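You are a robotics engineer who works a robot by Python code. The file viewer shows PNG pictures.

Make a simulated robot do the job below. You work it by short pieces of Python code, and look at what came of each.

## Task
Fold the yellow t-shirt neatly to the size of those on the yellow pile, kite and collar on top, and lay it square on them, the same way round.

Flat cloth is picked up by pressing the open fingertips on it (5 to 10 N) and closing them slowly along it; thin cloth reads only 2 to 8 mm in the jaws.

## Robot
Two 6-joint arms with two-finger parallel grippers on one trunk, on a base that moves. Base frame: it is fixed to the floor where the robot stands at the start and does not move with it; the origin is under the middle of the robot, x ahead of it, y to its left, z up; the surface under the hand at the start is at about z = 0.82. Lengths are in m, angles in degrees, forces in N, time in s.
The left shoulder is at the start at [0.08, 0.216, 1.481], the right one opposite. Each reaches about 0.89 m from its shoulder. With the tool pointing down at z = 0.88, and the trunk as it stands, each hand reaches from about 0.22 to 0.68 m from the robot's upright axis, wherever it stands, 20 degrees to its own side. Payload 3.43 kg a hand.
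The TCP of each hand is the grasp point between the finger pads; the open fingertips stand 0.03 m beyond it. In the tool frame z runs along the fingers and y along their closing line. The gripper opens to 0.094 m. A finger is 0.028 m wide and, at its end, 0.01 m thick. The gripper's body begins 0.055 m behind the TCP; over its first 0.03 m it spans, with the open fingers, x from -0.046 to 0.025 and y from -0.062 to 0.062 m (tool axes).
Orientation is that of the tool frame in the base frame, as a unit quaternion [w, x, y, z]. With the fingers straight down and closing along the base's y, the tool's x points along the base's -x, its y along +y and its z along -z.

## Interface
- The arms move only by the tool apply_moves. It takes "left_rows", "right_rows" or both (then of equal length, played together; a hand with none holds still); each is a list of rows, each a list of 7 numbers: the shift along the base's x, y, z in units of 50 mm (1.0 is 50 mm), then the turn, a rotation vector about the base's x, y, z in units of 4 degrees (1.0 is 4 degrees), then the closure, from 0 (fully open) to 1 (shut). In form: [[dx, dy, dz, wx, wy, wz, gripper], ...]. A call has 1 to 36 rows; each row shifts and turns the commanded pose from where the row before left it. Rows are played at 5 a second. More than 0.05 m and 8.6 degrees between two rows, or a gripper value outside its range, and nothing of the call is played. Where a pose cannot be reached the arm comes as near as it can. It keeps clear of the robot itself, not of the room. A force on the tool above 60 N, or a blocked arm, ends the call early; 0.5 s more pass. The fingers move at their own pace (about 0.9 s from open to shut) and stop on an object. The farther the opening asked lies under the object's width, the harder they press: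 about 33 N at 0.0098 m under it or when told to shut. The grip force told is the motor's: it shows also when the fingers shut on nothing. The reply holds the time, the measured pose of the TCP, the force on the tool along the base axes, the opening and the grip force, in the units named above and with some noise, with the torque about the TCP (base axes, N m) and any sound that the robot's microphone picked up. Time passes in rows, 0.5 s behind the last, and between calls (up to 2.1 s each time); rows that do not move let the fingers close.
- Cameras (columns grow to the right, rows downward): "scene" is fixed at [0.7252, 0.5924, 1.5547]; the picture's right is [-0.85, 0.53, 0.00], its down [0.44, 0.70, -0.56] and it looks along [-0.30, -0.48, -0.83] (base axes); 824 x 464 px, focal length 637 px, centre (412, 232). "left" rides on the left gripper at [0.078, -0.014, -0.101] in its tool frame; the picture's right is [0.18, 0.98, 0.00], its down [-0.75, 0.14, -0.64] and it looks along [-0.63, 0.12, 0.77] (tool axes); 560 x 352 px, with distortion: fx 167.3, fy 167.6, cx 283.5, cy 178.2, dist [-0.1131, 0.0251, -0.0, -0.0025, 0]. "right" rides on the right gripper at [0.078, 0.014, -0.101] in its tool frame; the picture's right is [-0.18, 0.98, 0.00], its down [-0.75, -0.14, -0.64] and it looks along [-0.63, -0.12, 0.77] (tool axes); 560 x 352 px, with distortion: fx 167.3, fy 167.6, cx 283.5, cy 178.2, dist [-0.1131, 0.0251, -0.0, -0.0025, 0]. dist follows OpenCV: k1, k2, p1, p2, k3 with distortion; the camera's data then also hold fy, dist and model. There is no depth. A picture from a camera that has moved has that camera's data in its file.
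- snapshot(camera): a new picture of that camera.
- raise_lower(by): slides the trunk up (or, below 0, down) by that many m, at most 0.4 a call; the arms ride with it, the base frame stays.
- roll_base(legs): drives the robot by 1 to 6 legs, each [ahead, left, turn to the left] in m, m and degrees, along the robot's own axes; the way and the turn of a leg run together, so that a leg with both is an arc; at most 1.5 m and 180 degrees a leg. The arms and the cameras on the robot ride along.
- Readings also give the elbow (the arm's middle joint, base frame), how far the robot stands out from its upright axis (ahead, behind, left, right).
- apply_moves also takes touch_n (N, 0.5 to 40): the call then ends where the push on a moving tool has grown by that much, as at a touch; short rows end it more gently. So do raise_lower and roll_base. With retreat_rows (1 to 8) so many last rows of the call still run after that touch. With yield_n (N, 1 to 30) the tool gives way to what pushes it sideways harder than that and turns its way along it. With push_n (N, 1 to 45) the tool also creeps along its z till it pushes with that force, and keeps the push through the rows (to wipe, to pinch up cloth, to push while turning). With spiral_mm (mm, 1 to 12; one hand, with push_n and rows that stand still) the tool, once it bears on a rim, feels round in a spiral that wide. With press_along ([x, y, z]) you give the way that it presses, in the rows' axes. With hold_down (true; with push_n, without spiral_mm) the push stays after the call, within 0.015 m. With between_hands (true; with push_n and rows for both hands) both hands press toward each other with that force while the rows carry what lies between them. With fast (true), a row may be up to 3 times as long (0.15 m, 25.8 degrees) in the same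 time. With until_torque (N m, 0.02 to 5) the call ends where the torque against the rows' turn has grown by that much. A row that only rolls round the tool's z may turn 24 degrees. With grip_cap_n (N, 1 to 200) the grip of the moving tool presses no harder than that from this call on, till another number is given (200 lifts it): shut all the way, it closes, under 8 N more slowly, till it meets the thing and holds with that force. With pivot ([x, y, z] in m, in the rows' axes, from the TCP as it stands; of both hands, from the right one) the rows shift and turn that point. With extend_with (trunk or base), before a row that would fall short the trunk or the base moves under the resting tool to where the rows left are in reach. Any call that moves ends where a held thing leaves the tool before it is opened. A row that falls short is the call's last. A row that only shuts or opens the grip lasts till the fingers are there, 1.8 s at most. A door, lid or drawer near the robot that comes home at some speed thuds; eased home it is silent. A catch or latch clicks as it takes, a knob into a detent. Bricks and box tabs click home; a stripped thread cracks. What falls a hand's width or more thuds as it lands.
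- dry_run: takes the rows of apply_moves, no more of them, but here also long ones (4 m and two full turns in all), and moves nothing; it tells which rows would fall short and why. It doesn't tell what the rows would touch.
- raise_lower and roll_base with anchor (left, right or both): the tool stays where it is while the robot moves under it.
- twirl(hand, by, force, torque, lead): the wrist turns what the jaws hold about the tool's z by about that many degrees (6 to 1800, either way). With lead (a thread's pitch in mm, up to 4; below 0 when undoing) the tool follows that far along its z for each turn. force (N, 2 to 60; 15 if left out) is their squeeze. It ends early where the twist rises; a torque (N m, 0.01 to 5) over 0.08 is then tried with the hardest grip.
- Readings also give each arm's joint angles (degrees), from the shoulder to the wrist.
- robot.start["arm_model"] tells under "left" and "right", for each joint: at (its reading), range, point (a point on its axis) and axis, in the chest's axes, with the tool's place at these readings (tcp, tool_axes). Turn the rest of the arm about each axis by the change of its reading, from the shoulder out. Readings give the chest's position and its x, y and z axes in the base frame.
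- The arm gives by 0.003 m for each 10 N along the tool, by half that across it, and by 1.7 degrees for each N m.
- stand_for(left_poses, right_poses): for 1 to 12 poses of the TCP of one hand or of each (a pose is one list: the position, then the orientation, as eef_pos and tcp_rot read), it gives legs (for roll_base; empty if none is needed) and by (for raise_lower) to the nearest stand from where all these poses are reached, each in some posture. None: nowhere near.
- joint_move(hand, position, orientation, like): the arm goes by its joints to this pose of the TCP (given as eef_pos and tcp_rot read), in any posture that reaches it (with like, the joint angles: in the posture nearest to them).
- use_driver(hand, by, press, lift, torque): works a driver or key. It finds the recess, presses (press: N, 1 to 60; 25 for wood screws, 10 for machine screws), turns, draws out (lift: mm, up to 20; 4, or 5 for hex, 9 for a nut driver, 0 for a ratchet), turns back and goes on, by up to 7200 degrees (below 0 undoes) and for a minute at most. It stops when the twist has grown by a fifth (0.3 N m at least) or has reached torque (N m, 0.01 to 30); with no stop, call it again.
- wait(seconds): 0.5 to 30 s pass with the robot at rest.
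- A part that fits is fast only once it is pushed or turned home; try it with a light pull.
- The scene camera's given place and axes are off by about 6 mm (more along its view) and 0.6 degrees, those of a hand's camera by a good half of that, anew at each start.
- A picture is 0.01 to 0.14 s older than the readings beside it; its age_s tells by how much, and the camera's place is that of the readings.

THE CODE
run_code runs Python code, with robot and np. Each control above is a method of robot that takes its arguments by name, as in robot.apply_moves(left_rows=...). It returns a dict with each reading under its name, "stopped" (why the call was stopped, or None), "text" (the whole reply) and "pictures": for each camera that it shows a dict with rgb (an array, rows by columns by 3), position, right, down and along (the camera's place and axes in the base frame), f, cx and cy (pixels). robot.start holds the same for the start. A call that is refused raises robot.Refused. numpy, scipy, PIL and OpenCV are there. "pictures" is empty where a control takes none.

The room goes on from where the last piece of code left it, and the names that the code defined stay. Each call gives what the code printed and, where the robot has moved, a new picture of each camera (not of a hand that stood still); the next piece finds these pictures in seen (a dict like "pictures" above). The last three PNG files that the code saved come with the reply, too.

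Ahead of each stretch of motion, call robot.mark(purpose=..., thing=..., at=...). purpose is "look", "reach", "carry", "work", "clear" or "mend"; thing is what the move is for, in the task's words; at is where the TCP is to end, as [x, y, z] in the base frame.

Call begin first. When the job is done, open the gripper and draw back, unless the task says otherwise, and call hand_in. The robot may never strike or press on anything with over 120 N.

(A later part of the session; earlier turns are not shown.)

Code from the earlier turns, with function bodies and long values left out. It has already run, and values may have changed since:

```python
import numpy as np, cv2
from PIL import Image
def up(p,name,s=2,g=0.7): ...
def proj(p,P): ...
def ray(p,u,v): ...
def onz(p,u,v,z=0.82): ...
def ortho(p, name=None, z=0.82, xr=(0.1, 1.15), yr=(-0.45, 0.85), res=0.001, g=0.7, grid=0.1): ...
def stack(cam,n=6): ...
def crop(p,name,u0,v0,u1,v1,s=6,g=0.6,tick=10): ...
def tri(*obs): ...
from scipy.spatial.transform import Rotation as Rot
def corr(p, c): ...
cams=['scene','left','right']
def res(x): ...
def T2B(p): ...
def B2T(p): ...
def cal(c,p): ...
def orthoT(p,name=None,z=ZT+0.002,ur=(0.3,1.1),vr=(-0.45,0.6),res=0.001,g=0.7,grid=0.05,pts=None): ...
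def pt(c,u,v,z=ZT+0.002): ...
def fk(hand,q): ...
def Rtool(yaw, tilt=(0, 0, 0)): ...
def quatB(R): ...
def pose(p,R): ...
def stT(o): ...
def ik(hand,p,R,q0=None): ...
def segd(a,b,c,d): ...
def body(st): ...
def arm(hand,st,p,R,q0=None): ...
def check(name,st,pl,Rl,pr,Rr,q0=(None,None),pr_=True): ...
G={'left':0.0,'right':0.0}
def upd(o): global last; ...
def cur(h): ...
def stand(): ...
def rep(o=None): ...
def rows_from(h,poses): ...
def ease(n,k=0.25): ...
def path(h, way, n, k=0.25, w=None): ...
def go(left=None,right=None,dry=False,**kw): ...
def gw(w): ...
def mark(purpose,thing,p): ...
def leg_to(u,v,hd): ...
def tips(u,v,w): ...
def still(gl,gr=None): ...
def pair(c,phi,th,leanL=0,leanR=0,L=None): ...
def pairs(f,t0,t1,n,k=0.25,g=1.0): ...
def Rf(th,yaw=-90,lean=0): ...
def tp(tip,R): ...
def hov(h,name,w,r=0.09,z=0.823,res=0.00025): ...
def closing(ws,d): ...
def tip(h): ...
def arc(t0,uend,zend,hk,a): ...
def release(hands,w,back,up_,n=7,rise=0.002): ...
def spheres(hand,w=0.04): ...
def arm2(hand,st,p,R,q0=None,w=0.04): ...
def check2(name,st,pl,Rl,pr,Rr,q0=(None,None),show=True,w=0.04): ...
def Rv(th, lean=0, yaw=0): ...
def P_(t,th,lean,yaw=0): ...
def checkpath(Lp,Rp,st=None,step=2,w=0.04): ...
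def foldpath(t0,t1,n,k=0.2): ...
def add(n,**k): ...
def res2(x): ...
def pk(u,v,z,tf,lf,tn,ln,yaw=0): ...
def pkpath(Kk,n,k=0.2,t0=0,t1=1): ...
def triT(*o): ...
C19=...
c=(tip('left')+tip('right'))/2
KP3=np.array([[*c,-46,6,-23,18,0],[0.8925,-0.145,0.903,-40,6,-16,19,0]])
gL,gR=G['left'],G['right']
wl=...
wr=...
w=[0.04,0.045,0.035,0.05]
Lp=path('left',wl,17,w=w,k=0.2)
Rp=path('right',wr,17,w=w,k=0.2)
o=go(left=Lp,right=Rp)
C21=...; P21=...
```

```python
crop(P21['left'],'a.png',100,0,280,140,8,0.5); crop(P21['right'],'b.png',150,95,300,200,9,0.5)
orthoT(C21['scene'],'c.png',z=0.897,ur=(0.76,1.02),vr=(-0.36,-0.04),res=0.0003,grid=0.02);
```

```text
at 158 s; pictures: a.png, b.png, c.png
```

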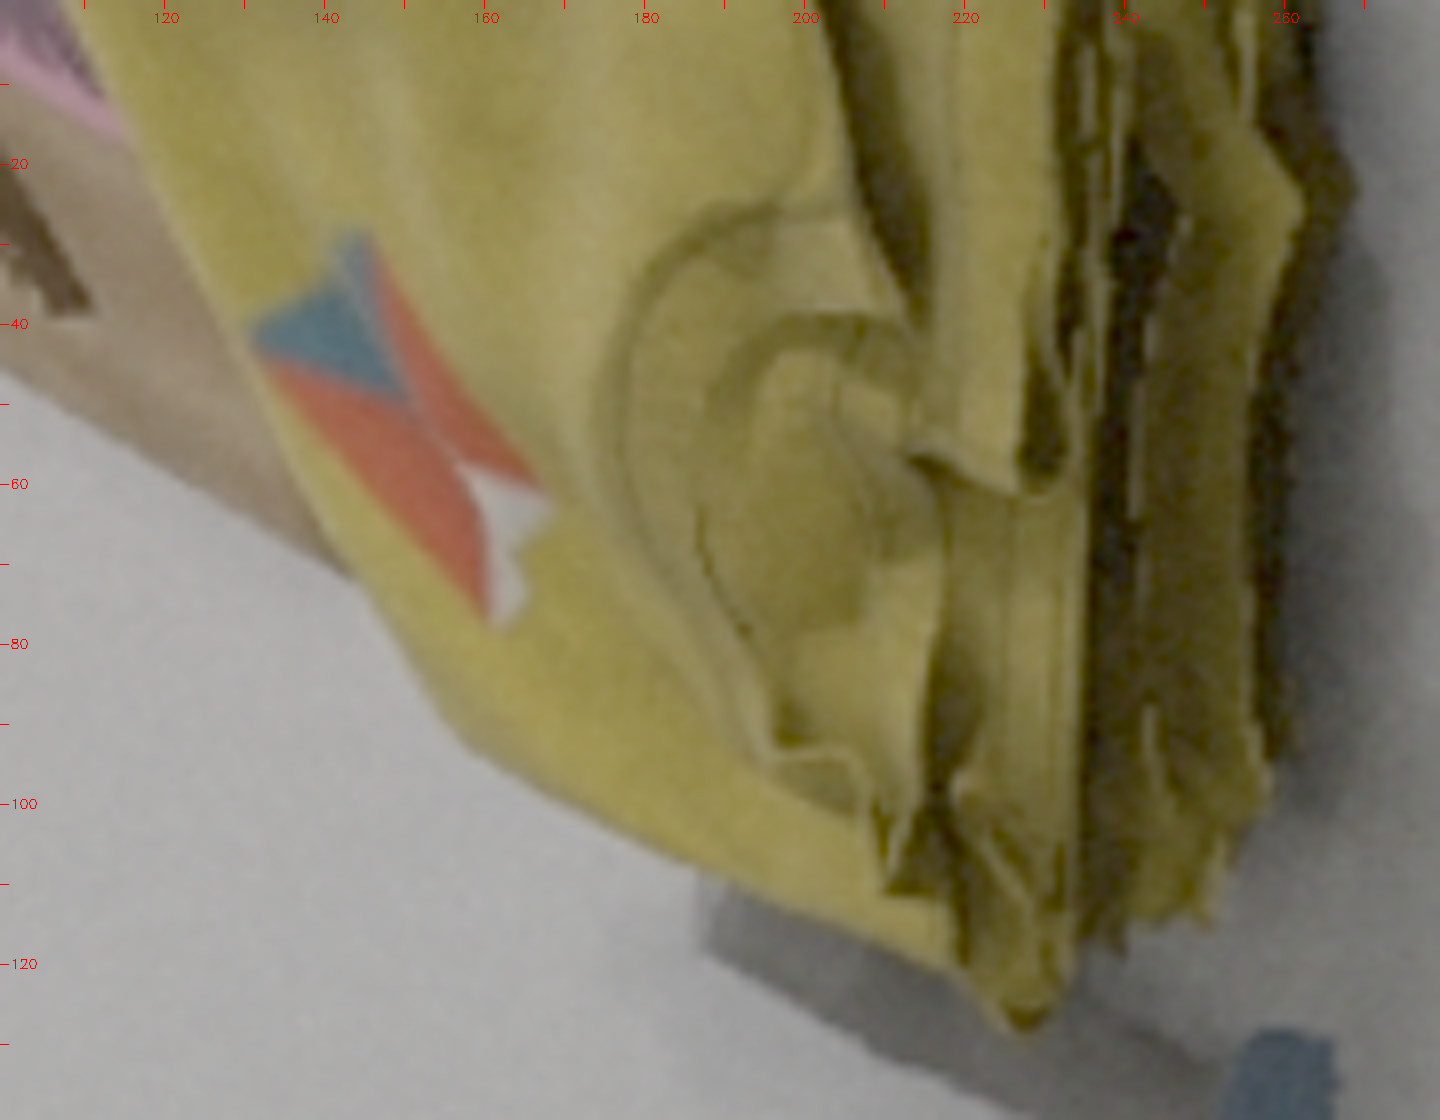

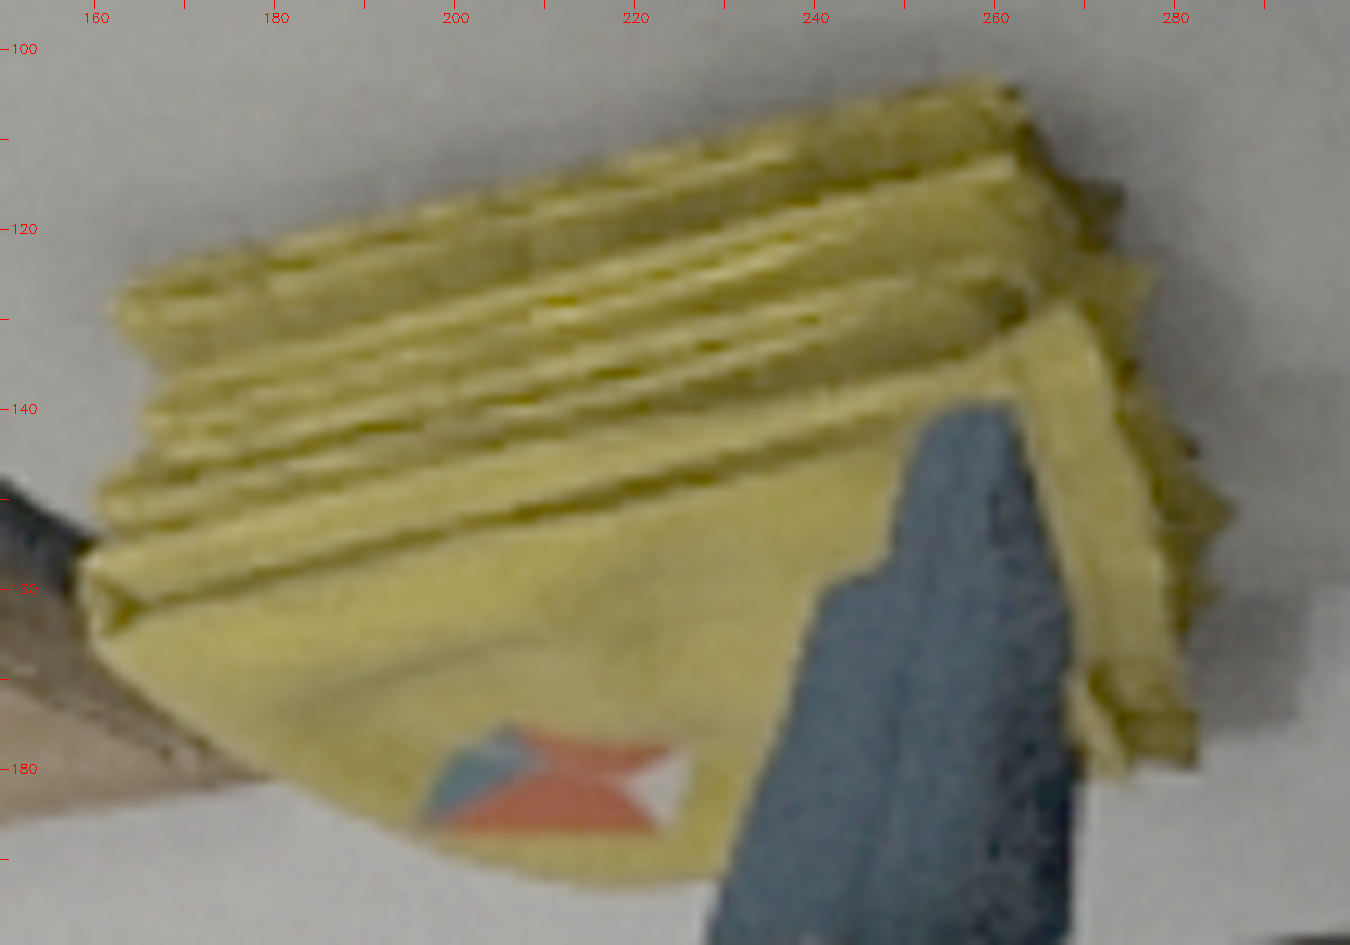

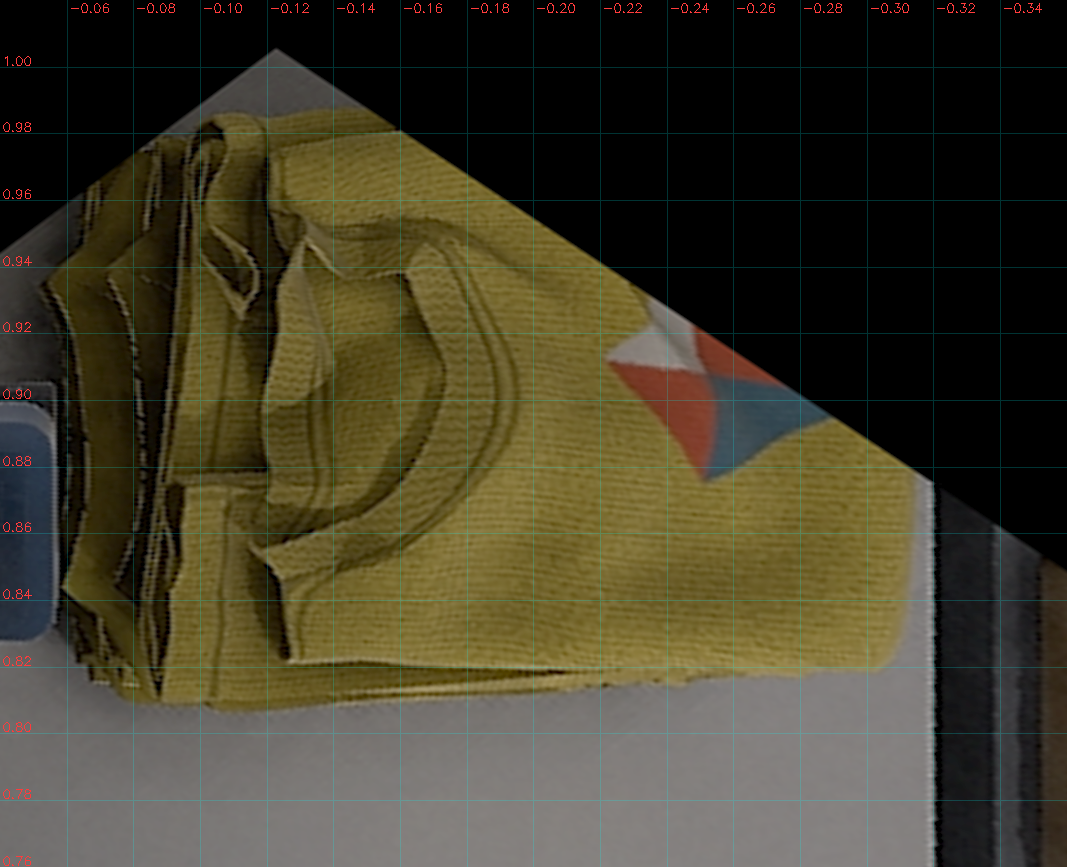

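```python
s_,l_,r_=C21['scene'],C21['left'],C21['right']
for n,o_ in dict(kite=[(s_,9.5,320.5),(l_,153,54),(r_,216,181)],kite_near=[(s_,34,301),(l_,145,28.5),(r_,205,175)],kite_top=[(s_,22,339.5),(l_,168,62),(r_,226,177.5)],kite_tail=[(l_,130,42),(r_,195.5,186)],kite_far=[(l_,161,78),(r_,223.5,187)],
  neck_near=[(s_,124,354),(l_,214,41)],neck_far=[(s_,44,414),(l_,210.5,110)],collar_far_in=[(s_,35,389),(l_,196,92)],flapcorner=[(s_,123,379),(l_,227.5,60.5)],hem_near=[(s_,172,337),(r_,269,128.5)],hem_far=[(s_,31,457),(l_,227.5,128),(r_,282.5,180)],
  sh_far=[(s_,28,437),(l_,219.5,121),(r_,275,181)],fold_near=[(s_,46,245),(r_,160,166)],back_mid=[(s_,86,379),(l_,216.5,71)]).items(): print(n,triT(*o_))
for v_ in (-0.3,-0.27,-0.24,-0.21,-0.18):
    print(v_,[(z_,np.round(np.array(proj(r_,T2B([0.93,v_,z_]))),0).tolist()) for z_ in (0.90,0.92,0.94)])
```

```text
kite (array([ 0.9064, -0.2393,  0.9114]), [0.0006, 0.0015, 0.0018])
kite_near (array([ 0.8761, -0.2439,  0.9077]), [0.0015, 0.0012, 0.001])
kite_top (array([ 0.9123, -0.2177,  0.9032]), [0.0018, 0.0017, 0.001])
kite_tail (array([ 0.9011, -0.2835,  0.918 ]), [0.0014, 0.0014])
kite_far (array([ 0.942 , -0.24  ,  0.9123]), [0.001, 0.001])
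neck_near (array([ 0.8576, -0.1101,  0.9046]), [0.001, 0.001])
neck_far (array([ 0.947 , -0.1184,  0.9149]), [0.0007, 0.0007])
collar_far_in (array([ 0.9365, -0.1539,  0.9081]), [0.0018, 0.0018])
flapcorner (array([ 0.8752, -0.0931,  0.9001]), [0.001, 0.001])
hem_near (array([ 0.8096, -0.098 ,  0.8807]), [0.0008, 0.0008])
hem_far (array([ 0.9833, -0.1058,  0.897 ]), [0.0024, 0.0005, 0.002])
sh_far (array([ 0.9739, -0.1219,  0.9005]), [0.0018, 0.0019, 0.0028])
fold_near (array([ 0.8214, -0.3001,  0.9033]), [0.0007, 0.0007])
back_mid (array([ 0.9002, -0.1293,  0.8894]), [0.0015, 0.0015])
-0.3 [(0.9, [198.0, 184.0]), (0.92, [197.0, 192.0]), (0.94, [196.0, 201.0])]
-0.27 [(0.9, [209.0, 182.0]), (0.92, [209.0, 191.0]), (0.94, [208.0, 199.0])]
-0.24 [(0.9, [221.0, 181.0]), (0.92, [221.0, 189.0]), (0.94, [220.0, 198.0])]
-0.21 [(0.9, [233.0, 179.0]), (0.92, [233.0, 187.0]), (0.94, [233.0, 196.0])]
-0.18 [(0.9, [246.0, 177.0]), (0.92, [246.0, 185.0]), (0.94, [246.0, 194.0])]
at 158 s; pictures: none, as the robot has not moved
```

```python
def Rs(t): return Rot.from_euler('x',-t,degrees=True).as_matrix()@Rtool(-90)   # jaws along u, fingers trailing toward -v
def Ps(tip_,t): R=Rs(t); return tp(tip_,R),R
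gS=gw(0.075)
wl=[(*Ps([0.90,-0.228,0.955],36),gS)]
wl=[(tp([0.895,-0.08,0.975],Rot.from_euler('x',-33,degrees=True).as_matrix()@Rv(0,7,-50)),Rot.from_euler('x',-33,degrees=True).as_matrix()@Rv(0,7,-50),gw(0.06))]+wl
wr=[(*P_([0.84,-0.24,0.975],8,33),gw(0.012)),(*P_([0.91,-0.292,0.948],12,36),1.0)]
Lp=path('left',wl,18,k=0.2); Rp=path('right',wr,15,k=0.25)+[wr[-1]]*3
checkpath(Lp,Rp,step=2,w=0.05); go(left=Lp,right=Rp,dry=True)
q=(None,None)
for v_,z_ in ((-0.228,0.955),(-0.228,0.897),(-0.15,0.895),(-0.07,0.893)):
    q=check2('stroke',stand(),*Ps([0.90,v_,z_],36),*P_([0.91,-0.292,0.89],12,36),q,w=0.075)
```

```text
0        eL 0.000 eR 0.000 gap 0.081 body 0.055 zmin 0.925 umax 0.927 [  14.   35.   90.   28. -104.   21.] [ -38.   31.  103.   -8. -106.   13.]
2        eL 0.000 eR 0.000 gap 0.103 body 0.059 zmin 0.925 umax 0.928 [  14.   36.   89.   30. -104.   15.] [ -34.   31.  103.   -6. -105.   11.]
4        eL 0.000 eR 0.000 gap 0.114 body 0.063 zmin 0.929 umax 0.929 [  13.   37.   88.   33. -104.    5.] [ -27.   32.  101.   -1. -103.    7.]
6        eL 0.000 eR 0.000 gap 0.104 body 0.065 zmin 0.939 umax 0.933 [  11.   39.   85.   35. -104.   -6.] [-21.  35.  96.   4. -99.   4.]
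8        eL 0.000 eR 0.000 gap 0.096 body 0.065 zmin 0.954 umax 0.944 [   9.   41.   80.   37. -103.  -17.] [-16.  38.  89.   9. -95.   1.]
10       eL 0.000 eR 0.000 gap 0.092 body 0.065 zmin 0.973 umax 0.953 [   6.   44.   76.   36. -101.  -28.] [-12.  42.  79.  12. -88.  -2.]
12       eL 0.000 eR 0.000 gap 0.081 body 0.065 zmin 0.994 umax 0.961 [  2.  47.  69.  35. -98. -40.] [-10.  47.  67.  15. -80.  -5.]
14       eL 0.000 eR 0.000 gap 0.047 body 0.065 zmin 0.988 umax 0.968 [ -3.  52.  59.  33. -93. -52.] [ -9.  48.  62.  17. -76.  -6.]
16       eL 0.000 eR 0.000 gap 0.020 body 0.065 zmin 0.988 umax 0.971 [ -5.  55.  50.  32. -88. -59.] [ -9.  48.  62.  17. -76.  -6.]
17       eL 0.000 eR 0.000 gap 0.017 body 0.065 zmin 0.988 umax 0.971 [ -6.  56.  49.  32. -88. -60.] [ -9.  48.  62.  17. -76.  -6.]
DRY [(np.float64(0.52), np.float64(6.3)), (np.float64(0.54), np.float64(1.4))] every row is in reach
stroke   eL 0.000 eR 0.000 gap 0.006 body 0.065 zmin 0.930 umax 0.971 [ -6.  56.  49.  32. -88. -60.] [ -9.  46.  55.  17. -68.  -9.]
stroke   eL 0.000 eR 0.000 gap 0.017 body 0.065 zmin 0.930 umax 0.971 [ -6.  55.  41.  33. -80. -65.] [ -9.  46.  55.  17. -68.  -9.]
stroke   eL 0.000 eR 0.000 gap 0.082 body 0.065 zmin 0.930 umax 0.971 [  1.  47.  56.  34. -90. -67.] [ -9.  46.  55.  17. -68.  -9.]
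stroke   eL 0.000 eR 0.000 gap 0.158 body 0.065 zmin 0.930 umax 0.971 [  8.  42.  64.  35. -97. -71.] [ -9.  46.  55.  17. -68.  -9.]
at 158 s; pictures: scene
```

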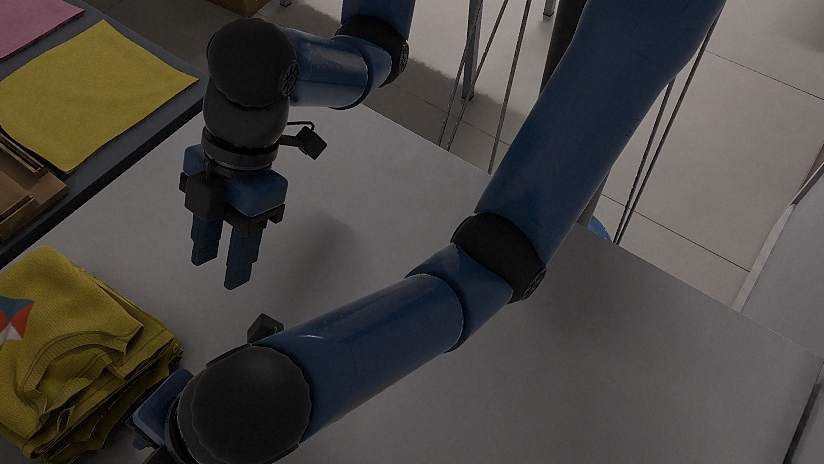

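```python
print(len(Lp),len(Rp))
print(tip('left'),tip('right'),G)
```

```text
18 18
[0.90018747 0.02021431 0.95045131] [ 0.73963557 -0.07008864  0.96559464] {'left': 0.6382978723404256, 'right': 0.5957446808510638}
at 158 s; pictures: none, as the robot has not moved
```

```python
S=stack('scene',6); Lc=stack('left',4); Rc=stack('right',4)
Image.fromarray(S['rgb']).save('s.png')
up(Lc,'l.png',2,0.7); up(Rc,'r.png',2,0.7)
```

```text
at 158 s; pictures: s.png, l.png, r.png
```

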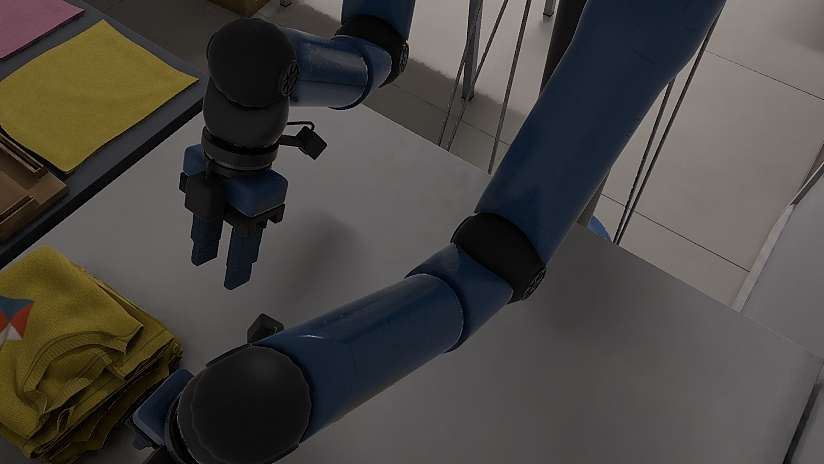

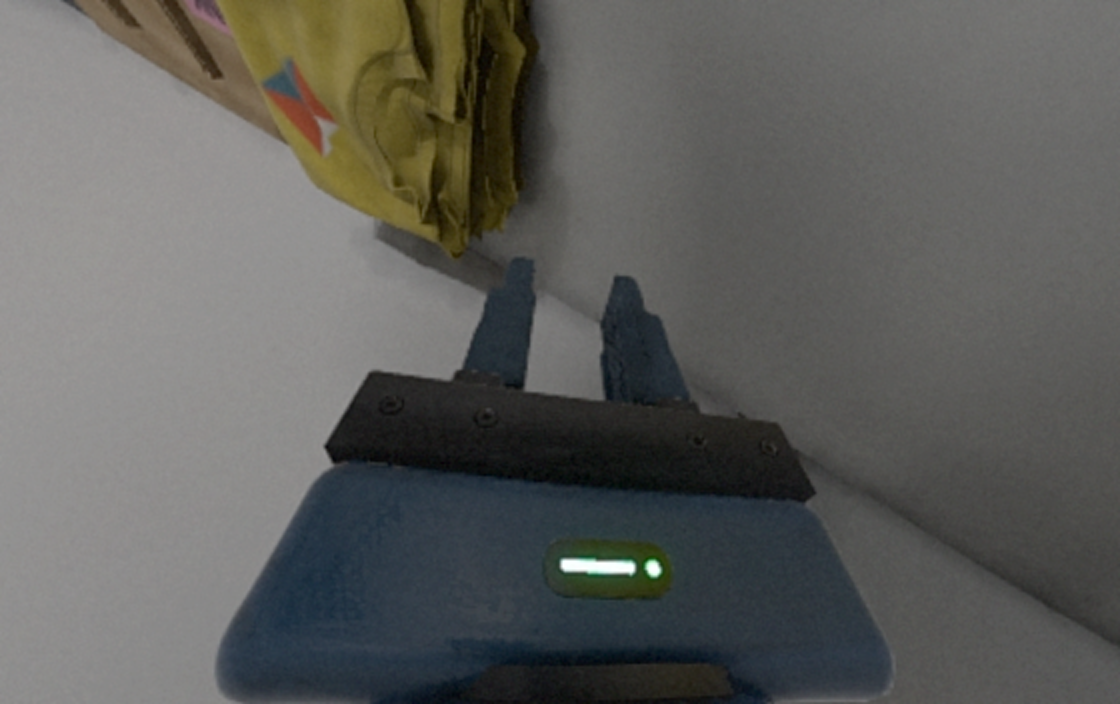

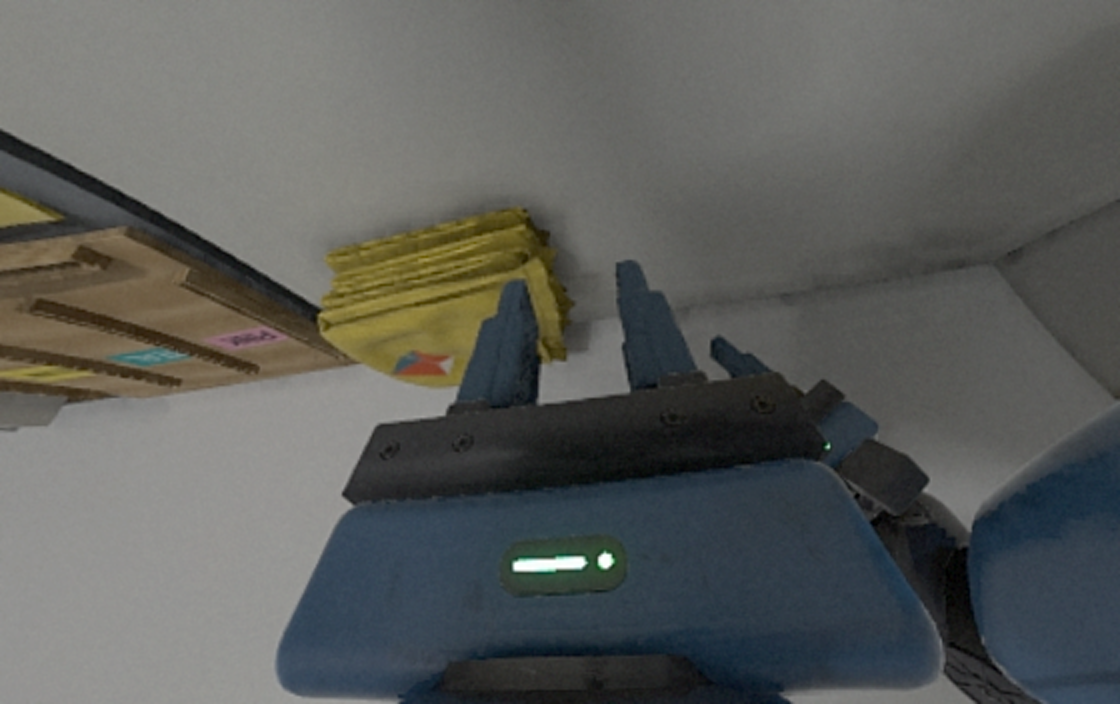

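```python
crop(S,'a.png',0,220,220,464,s=4,g=0.6)
crop(Lc,'b.png',90,0,290,150,s=6,g=0.7)
crop(Rc,'c.png',140,85,320,210,s=6,g=0.7)
```

```text
at 158 s; pictures: a.png, b.png, c.png
```

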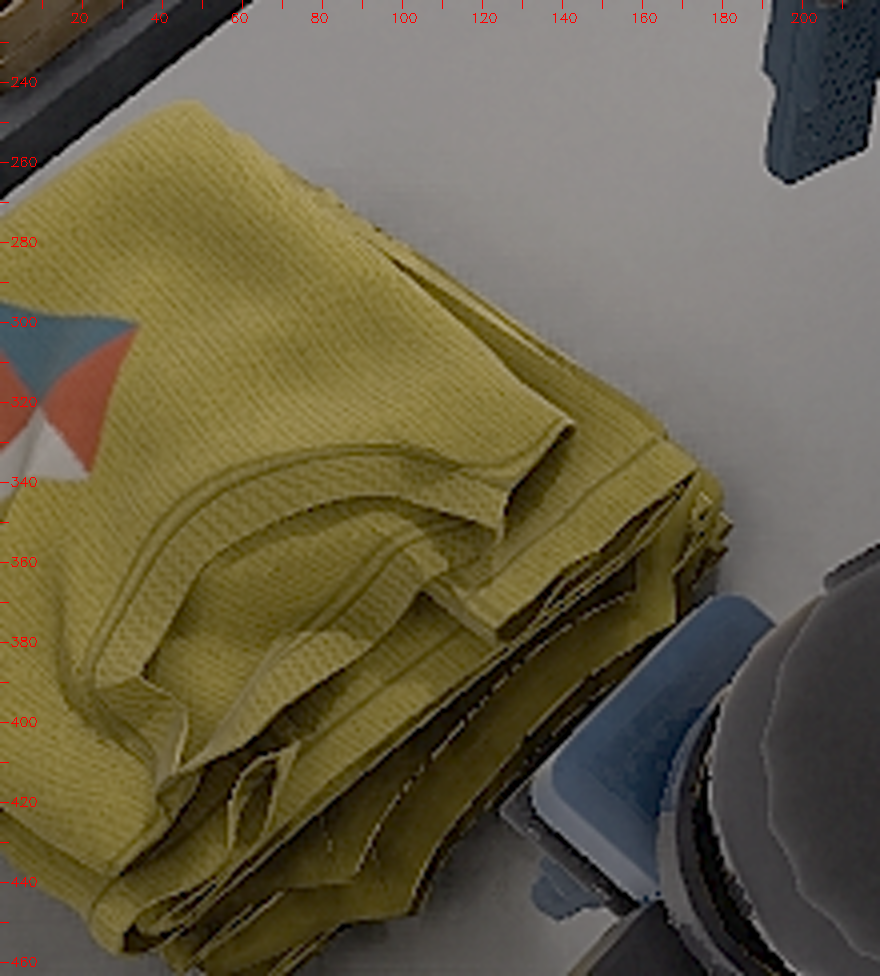

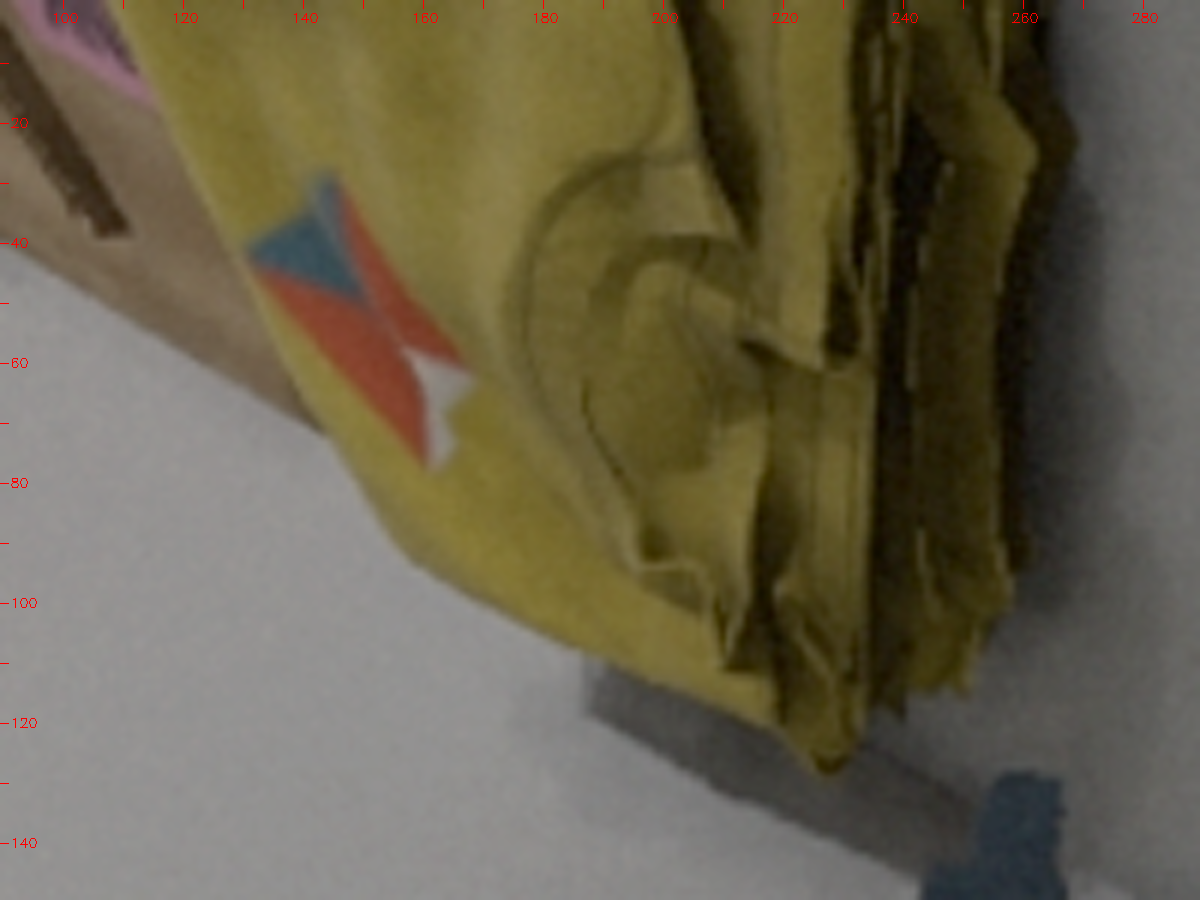

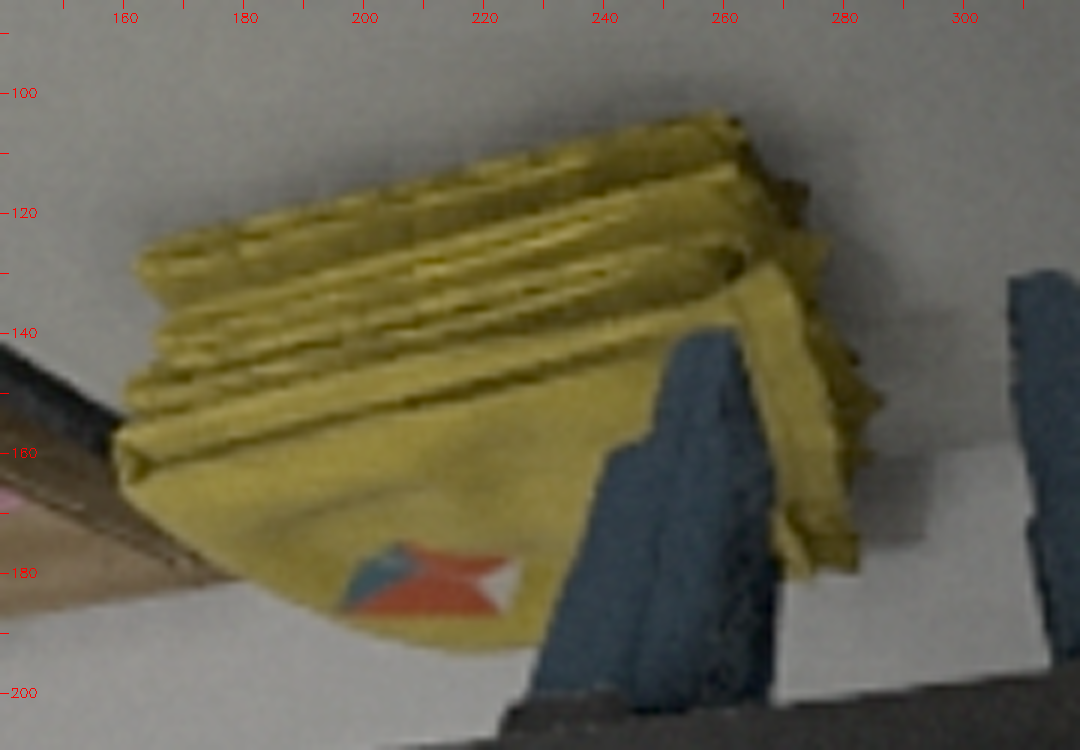

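```python
checkpath(Lp,Rp,step=3)
mark('reach','yellow t-shirt on the pile (smooth its top)',Rp[-1][0])
o=go(left=Lp,right=Rp)
print(tip('left'),tip('right'))
```

```text
0        eL 0.000 eR 0.000 gap 0.081 body 0.055 zmin 0.925 umax 0.927 [  14.   35.   90.   28. -104.   21.] [ -38.   31.  103.   -8. -106.   13.]
3        eL 0.000 eR 0.000 gap 0.123 body 0.061 zmin 0.926 umax 0.928 [  14.   36.   89.   32. -104.   10.] [ -30.   31.  102.   -3. -104.    9.]
6        eL 0.000 eR 0.000 gap 0.112 body 0.065 zmin 0.939 umax 0.933 [  11.   39.   85.   35. -104.   -6.] [-21.  35.  96.   4. -99.   4.]
9        eL 0.000 eR 0.000 gap 0.102 body 0.065 zmin 0.963 umax 0.949 [   7.   43.   78.   37. -102.  -23.] [-14.  40.  85.  11. -92.  -0.]
12       eL 0.000 eR 0.000 gap 0.086 body 0.065 zmin 0.994 umax 0.961 [  2.  47.  69.  35. -98. -40.] [-10.  47.  67.  15. -80.  -5.]
15       eL 0.000 eR 0.000 gap 0.034 body 0.065 zmin 0.988 umax 0.970 [ -4.  54.  54.  32. -90. -57.] [ -9.  48.  62.  17. -76.  -6.]
17       eL 0.000 eR 0.000 gap 0.019 body 0.065 zmin 0.988 umax 0.971 [ -6.  56.  49.  32. -88. -60.] [ -9.  48.  62.  17. -76.  -6.]
stopped: None t 161.9 []
left tcp [ 0.8992 -0.2112  0.979 ] tip [ 0.8991 -0.2288  0.9548] z [-0.   -0.59 -0.81] y [ 1. -0. -0.] F [-0.9  1.3 -0.5] w 0.0739 g 0.1 [ -6.  55.   0.  51.  32. -88. -60.]
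right tcp [ 0.8925 -0.2971  0.9716] tip [ 0.9101 -0.292   0.9478] z [ 0.59  0.17 -0.79] y [-0.    0.98  0.21] F [-1.6 -1.5  0.3] w 0.0 g 13.8 [-10.  48.   0.  62.  16. -77.  -6.]
stand [ 1.77e-01  1.40e-02 -2.03e+01 -2.10e-01]
[ 0.89912217 -0.22884544  0.95475591] [ 0.91007048 -0.29203269  0.9478225 ]
at 162 s; pictures: scene, right, left
```

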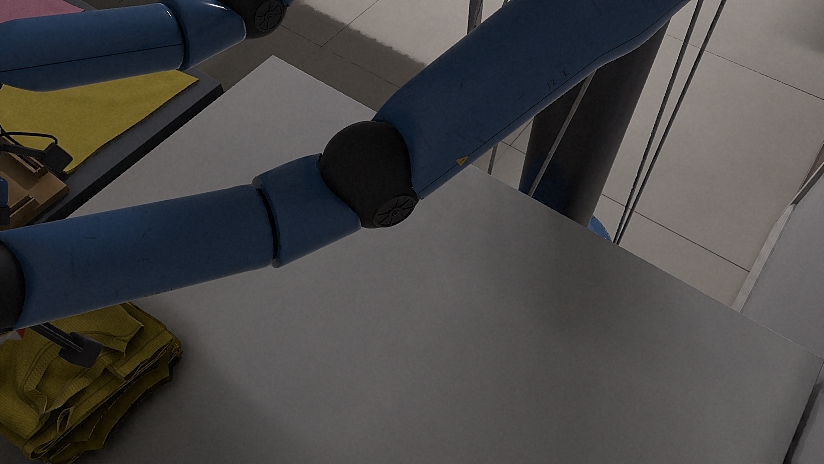

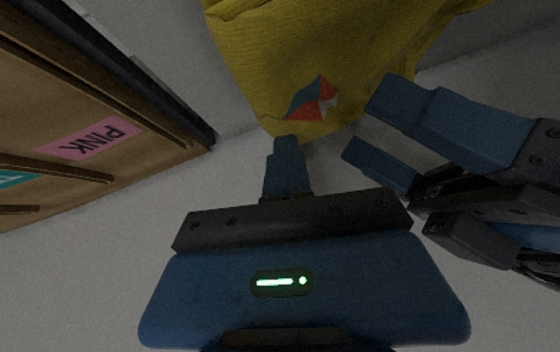

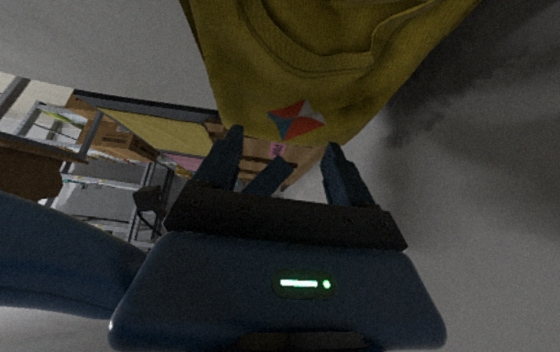

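```python
Lc=cal('left',stack('left',4)); Rc=cal('right',stack('right',4))
crop(Lc,'b.png',160,0,480,200,s=4,g=0.55)
crop(Rc,'c.png',180,0,500,200,s=4,g=0.55)
```

```text
at 162 s; pictures: b.png, c.png
```

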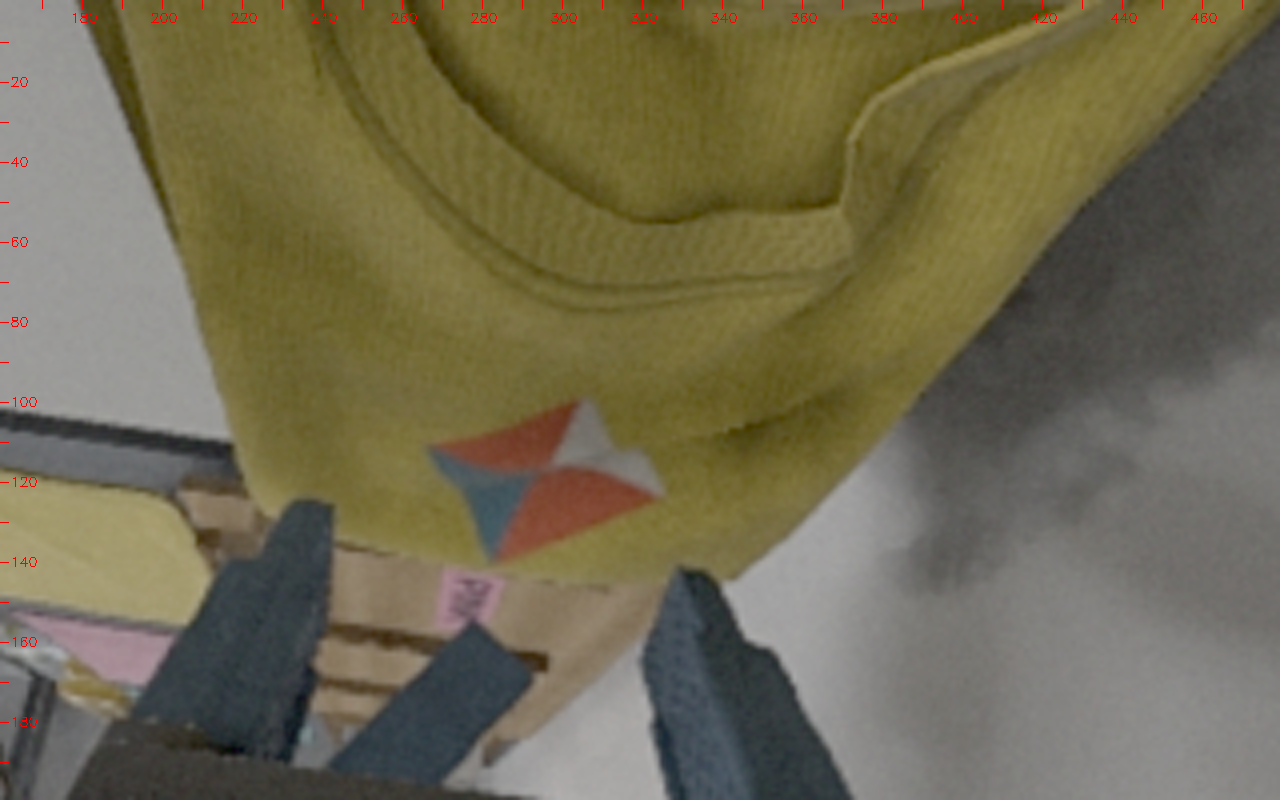

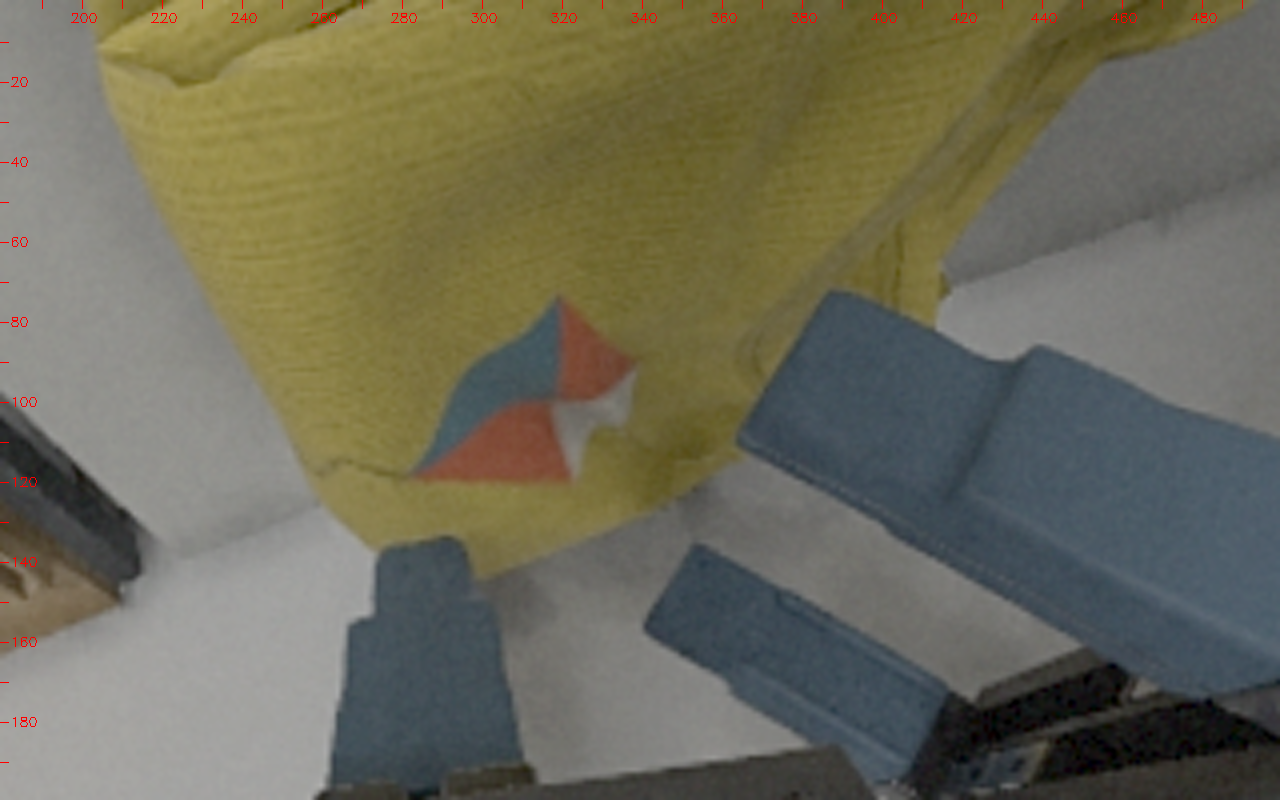

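```python
for a,b in [((283,140),(283,119)),((267,111),(319,74)),((305,99),(338,90)),((325,123),(322,120)),((294,117),(319,100))]:
    print(triT((Lc,*a),(Rc,*b)))
for z in (0.90,0.91,0.92):
    print(z,[pt(Rc,u,v,z)[:2].tolist() for u,v in [(205,12),(207,25),(230,70),(255,112),(262,128),(272,137)]])
```

```text
(array([ 0.9043, -0.2839,  0.9212]), [0.0008, 0.0008])
(array([ 0.8791, -0.2447,  0.9098]), [0.0014, 0.0014])
(array([ 0.914 , -0.2201,  0.905 ]), [0.0018, 0.0018])
(array([ 0.9432, -0.2395,  0.9145]), [0.001, 0.001])
(array([ 0.9091, -0.2439,  0.9118]), [0.0011, 0.0011])
0.9 [[0.8167, -0.306], [0.8223, -0.3083], [0.8533, -0.309], [0.9057, -0.3069], [0.9361, -0.3081], [0.9634, -0.3019]]
0.91 [[0.8124, -0.3048], [0.8175, -0.3069], [0.8457, -0.3075], [0.8936, -0.3055], [0.9212, -0.3067], [0.9461, -0.301]]
0.92 [[0.8081, -0.3035], [0.8127, -0.3055], [0.8382, -0.306], [0.8814, -0.3042], [0.9064, -0.3053], [0.9289, -0.3002]]
at 162 s; pictures: none, as the robot has not moved
```

```python
Lp=path('left',[(*Ps([0.90,-0.228,0.916],36),gw(0.075))],6)
Rp=path('right',[(*P_([0.91,-0.292,0.906],12,36),1.0)],6)
checkpath(Lp,Rp,step=2,w=0.075)
mark('work','yellow t-shirt (hold its fold down)',Rp[-1][0])
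o=go(left=Lp,right=Rp)
```

```text
0        eL 0.000 eR 0.000 gap 0.016 body 0.065 zmin 0.985 umax 0.970 [ -6.  56.  49.  32. -87. -61.] [ -9.  48.  62.  17. -76.  -6.]
2        eL 0.000 eR 0.000 gap 0.017 body 0.065 zmin 0.967 umax 0.971 [ -6.  55.  47.  32. -85. -62.] [ -9.  47.  60.  17. -74.  -7.]
4        eL 0.000 eR 0.000 gap 0.017 body 0.065 zmin 0.949 umax 0.971 [ -6.  55.  44.  32. -83. -63.] [ -9.  47.  58.  17. -71.  -8.]
5        eL 0.000 eR 0.000 gap 0.017 body 0.065 zmin 0.946 umax 0.971 [ -6.  55.  44.  32. -83. -64.] [ -9.  47.  58.  17. -71.  -8.]
stopped: None t 164.0 []
left tcp [ 0.9002 -0.2103  0.9413] tip [ 0.9002 -0.228   0.9171] z [ 0.   -0.59 -0.81] y [ 1. -0.  0.] F [0.1 0.8 0.1] w 0.0739 g 0.0 [ -5.  54.   0.  46.  32. -83. -63.]
right tcp [ 0.8926 -0.2966  0.9298] tip [ 0.9102 -0.2915  0.906 ] z [ 0.59  0.17 -0.79] y [-0.    0.98  0.21] F [ 0.6 -1.3  2. ] w 0.0 g 13.3 [-10.  46.   0.  58.  17. -71.  -8.]
stand [ 1.77e-01  1.40e-02 -2.03e+01 -2.10e-01]
at 164 s; pictures: scene, right, left
```

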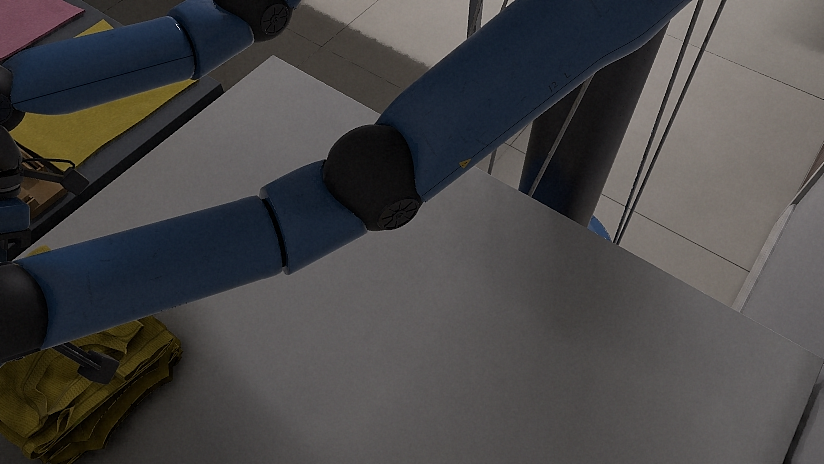

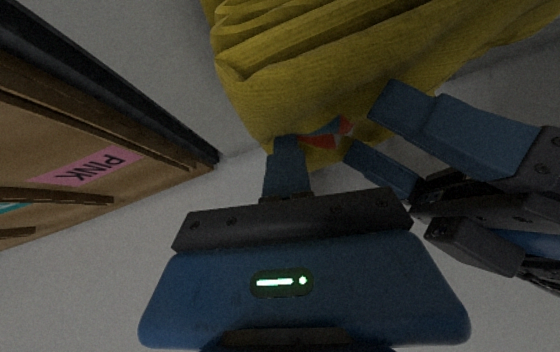

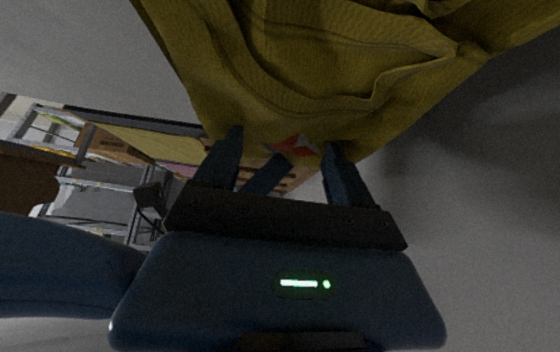

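```python
o=upd(robot.apply_moves(right_rows=still([1.0]*6),push_n=5,press_along=[0,0,-1],hold_down=True))
rep(o); print(o['text'][:600])
```

```text
stopped: None t 165.5 []
left tcp [ 0.9001 -0.2102  0.9413] tip [ 0.9001 -0.228   0.9171] z [ 0.   -0.59 -0.81] y [ 1. -0.  0.] F [0.1 0.8 0.1] w 0.0739 g 0.1 [ -5.  54.   0.  46.  32. -83. -63.]
right tcp [ 0.8928 -0.2967  0.925 ] tip [ 0.9105 -0.2916  0.9013] z [ 0.59  0.17 -0.79] y [-0.    0.98  0.21] F [ 1.3 -0.3  1.7] w 0.0 g 14.2 [-10.  46.   0.  57.  17. -70.  -8.]
stand [ 1.77e-01  1.40e-02 -2.03e+01 -2.09e-01]
time_s: 165.5
left_eef_pos: [0.9167, 0.1183, 0.9413]
left_tcp_rot: [0.256, 0.542, 0.781, -0.177]
left_contact_force: [-0.2, 0.8, 0.1]
left_mean force: [-0.23, 0.78, 0.09]
left_torque: [0.09, -0.07, 0.03]
left_width: 0.0739
left_gripper_force: 0.1
left_joint angles: [-5.4, 54.1, 0.0, 45.9, 32.3, -83.4, -63.1]
left_elbow: [0.556, 0.262, 1.088]
right_eef_pos: [0.9402, 0.0348, 0.925]
right_tcp_rot: [0.285, -0.137, 0.937, 0.152]
right_contact_force: [1.3, 0.2, 1.7]
right_mean force: [1.2, -0.55, 1.73]
right_still pressing with: 5
right_torque: [0.02, 0.12, 0.15]
right_width: 0.0
right_gripper_force
at 166 s; pictures: scene, right
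```

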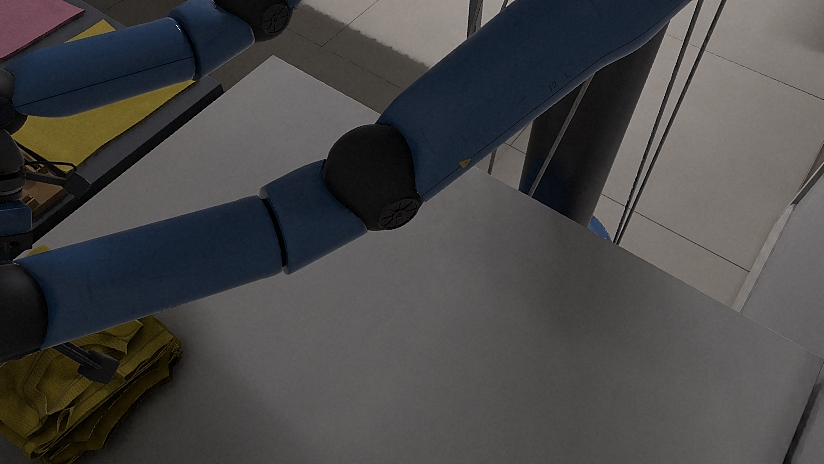

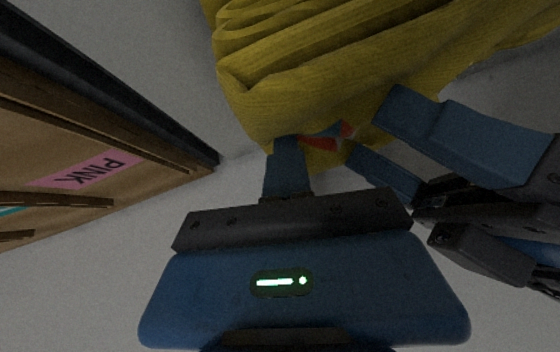

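```python
Lp=path('left',[(*Ps([0.90,-0.224,0.902],36),gw(0.075)),(*Ps([0.90,-0.198,0.898],36),gw(0.075))],8)
mark('work','yellow t-shirt (stroke its top layer flat toward the collar)',Ps([0.90,-0.09,0.898],36)[0])
o=go(left=Lp)
up(cal('left',o['pictures']['left']),'l.png',2,0.6)
```

```text
stopped: None t 167.4 []
left tcp [ 0.8991 -0.1814  0.925 ] tip [ 0.899  -0.1991  0.9008] z [-0.   -0.59 -0.81] y [ 1. -0. -0.] F [-2.4 -2.7  4.6] w 0.0739 g 0.2 [ -3.  51.   0.  50.  33. -85. -65.]
right tcp [ 0.8923 -0.2962  0.9227] tip [ 0.91   -0.2912  0.899 ] z [ 0.59  0.17 -0.79] y [-0.    0.98  0.21] F [1.7 0.3 4.5] w 0.0 g 13.4 [-10.  46.   0.  57.  17. -70.  -8.]
stand [ 1.77e-01  1.40e-02 -2.03e+01 -2.09e-01]
Traceback (most recent call last):
  File "code72", line 5, in <module>
    up(cal('left',o['pictures']['left']),'l.png',2,0.6)
                  ~~~~~~~~~~~~~^^^^^^^^
KeyError: 'left'
at 167 s; pictures: scene, left
```

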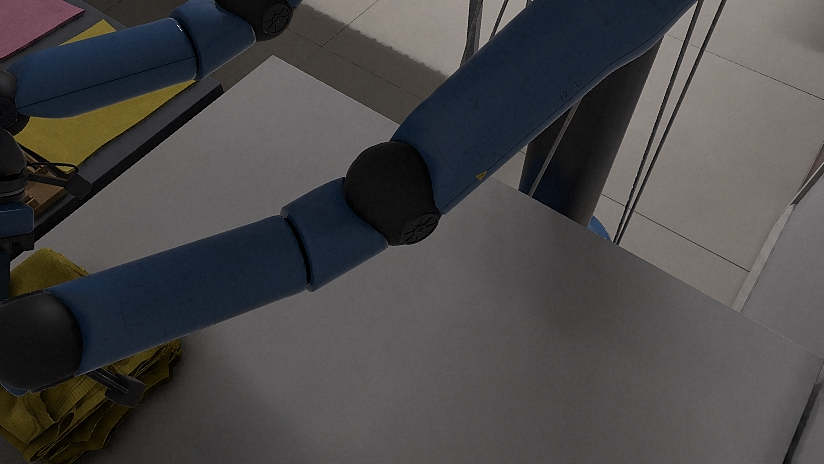

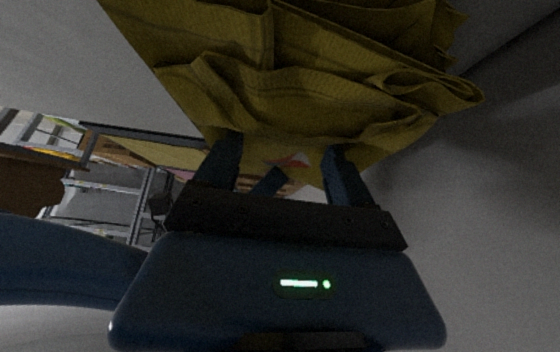

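```python
S=stack('scene',4); Lc=cal('left',stack('left',4)); Rc=cal('right',stack('right',4))
crop(S,'a.png',0,220,220,464,s=4,g=0.55)
crop(Lc,'b.png',80,0,520,220,s=3,g=0.5)
crop(Rc,'c.png',180,0,560,200,s=3,g=0.55)
```

```text
at 167 s; pictures: a.png, b.png, c.png
```

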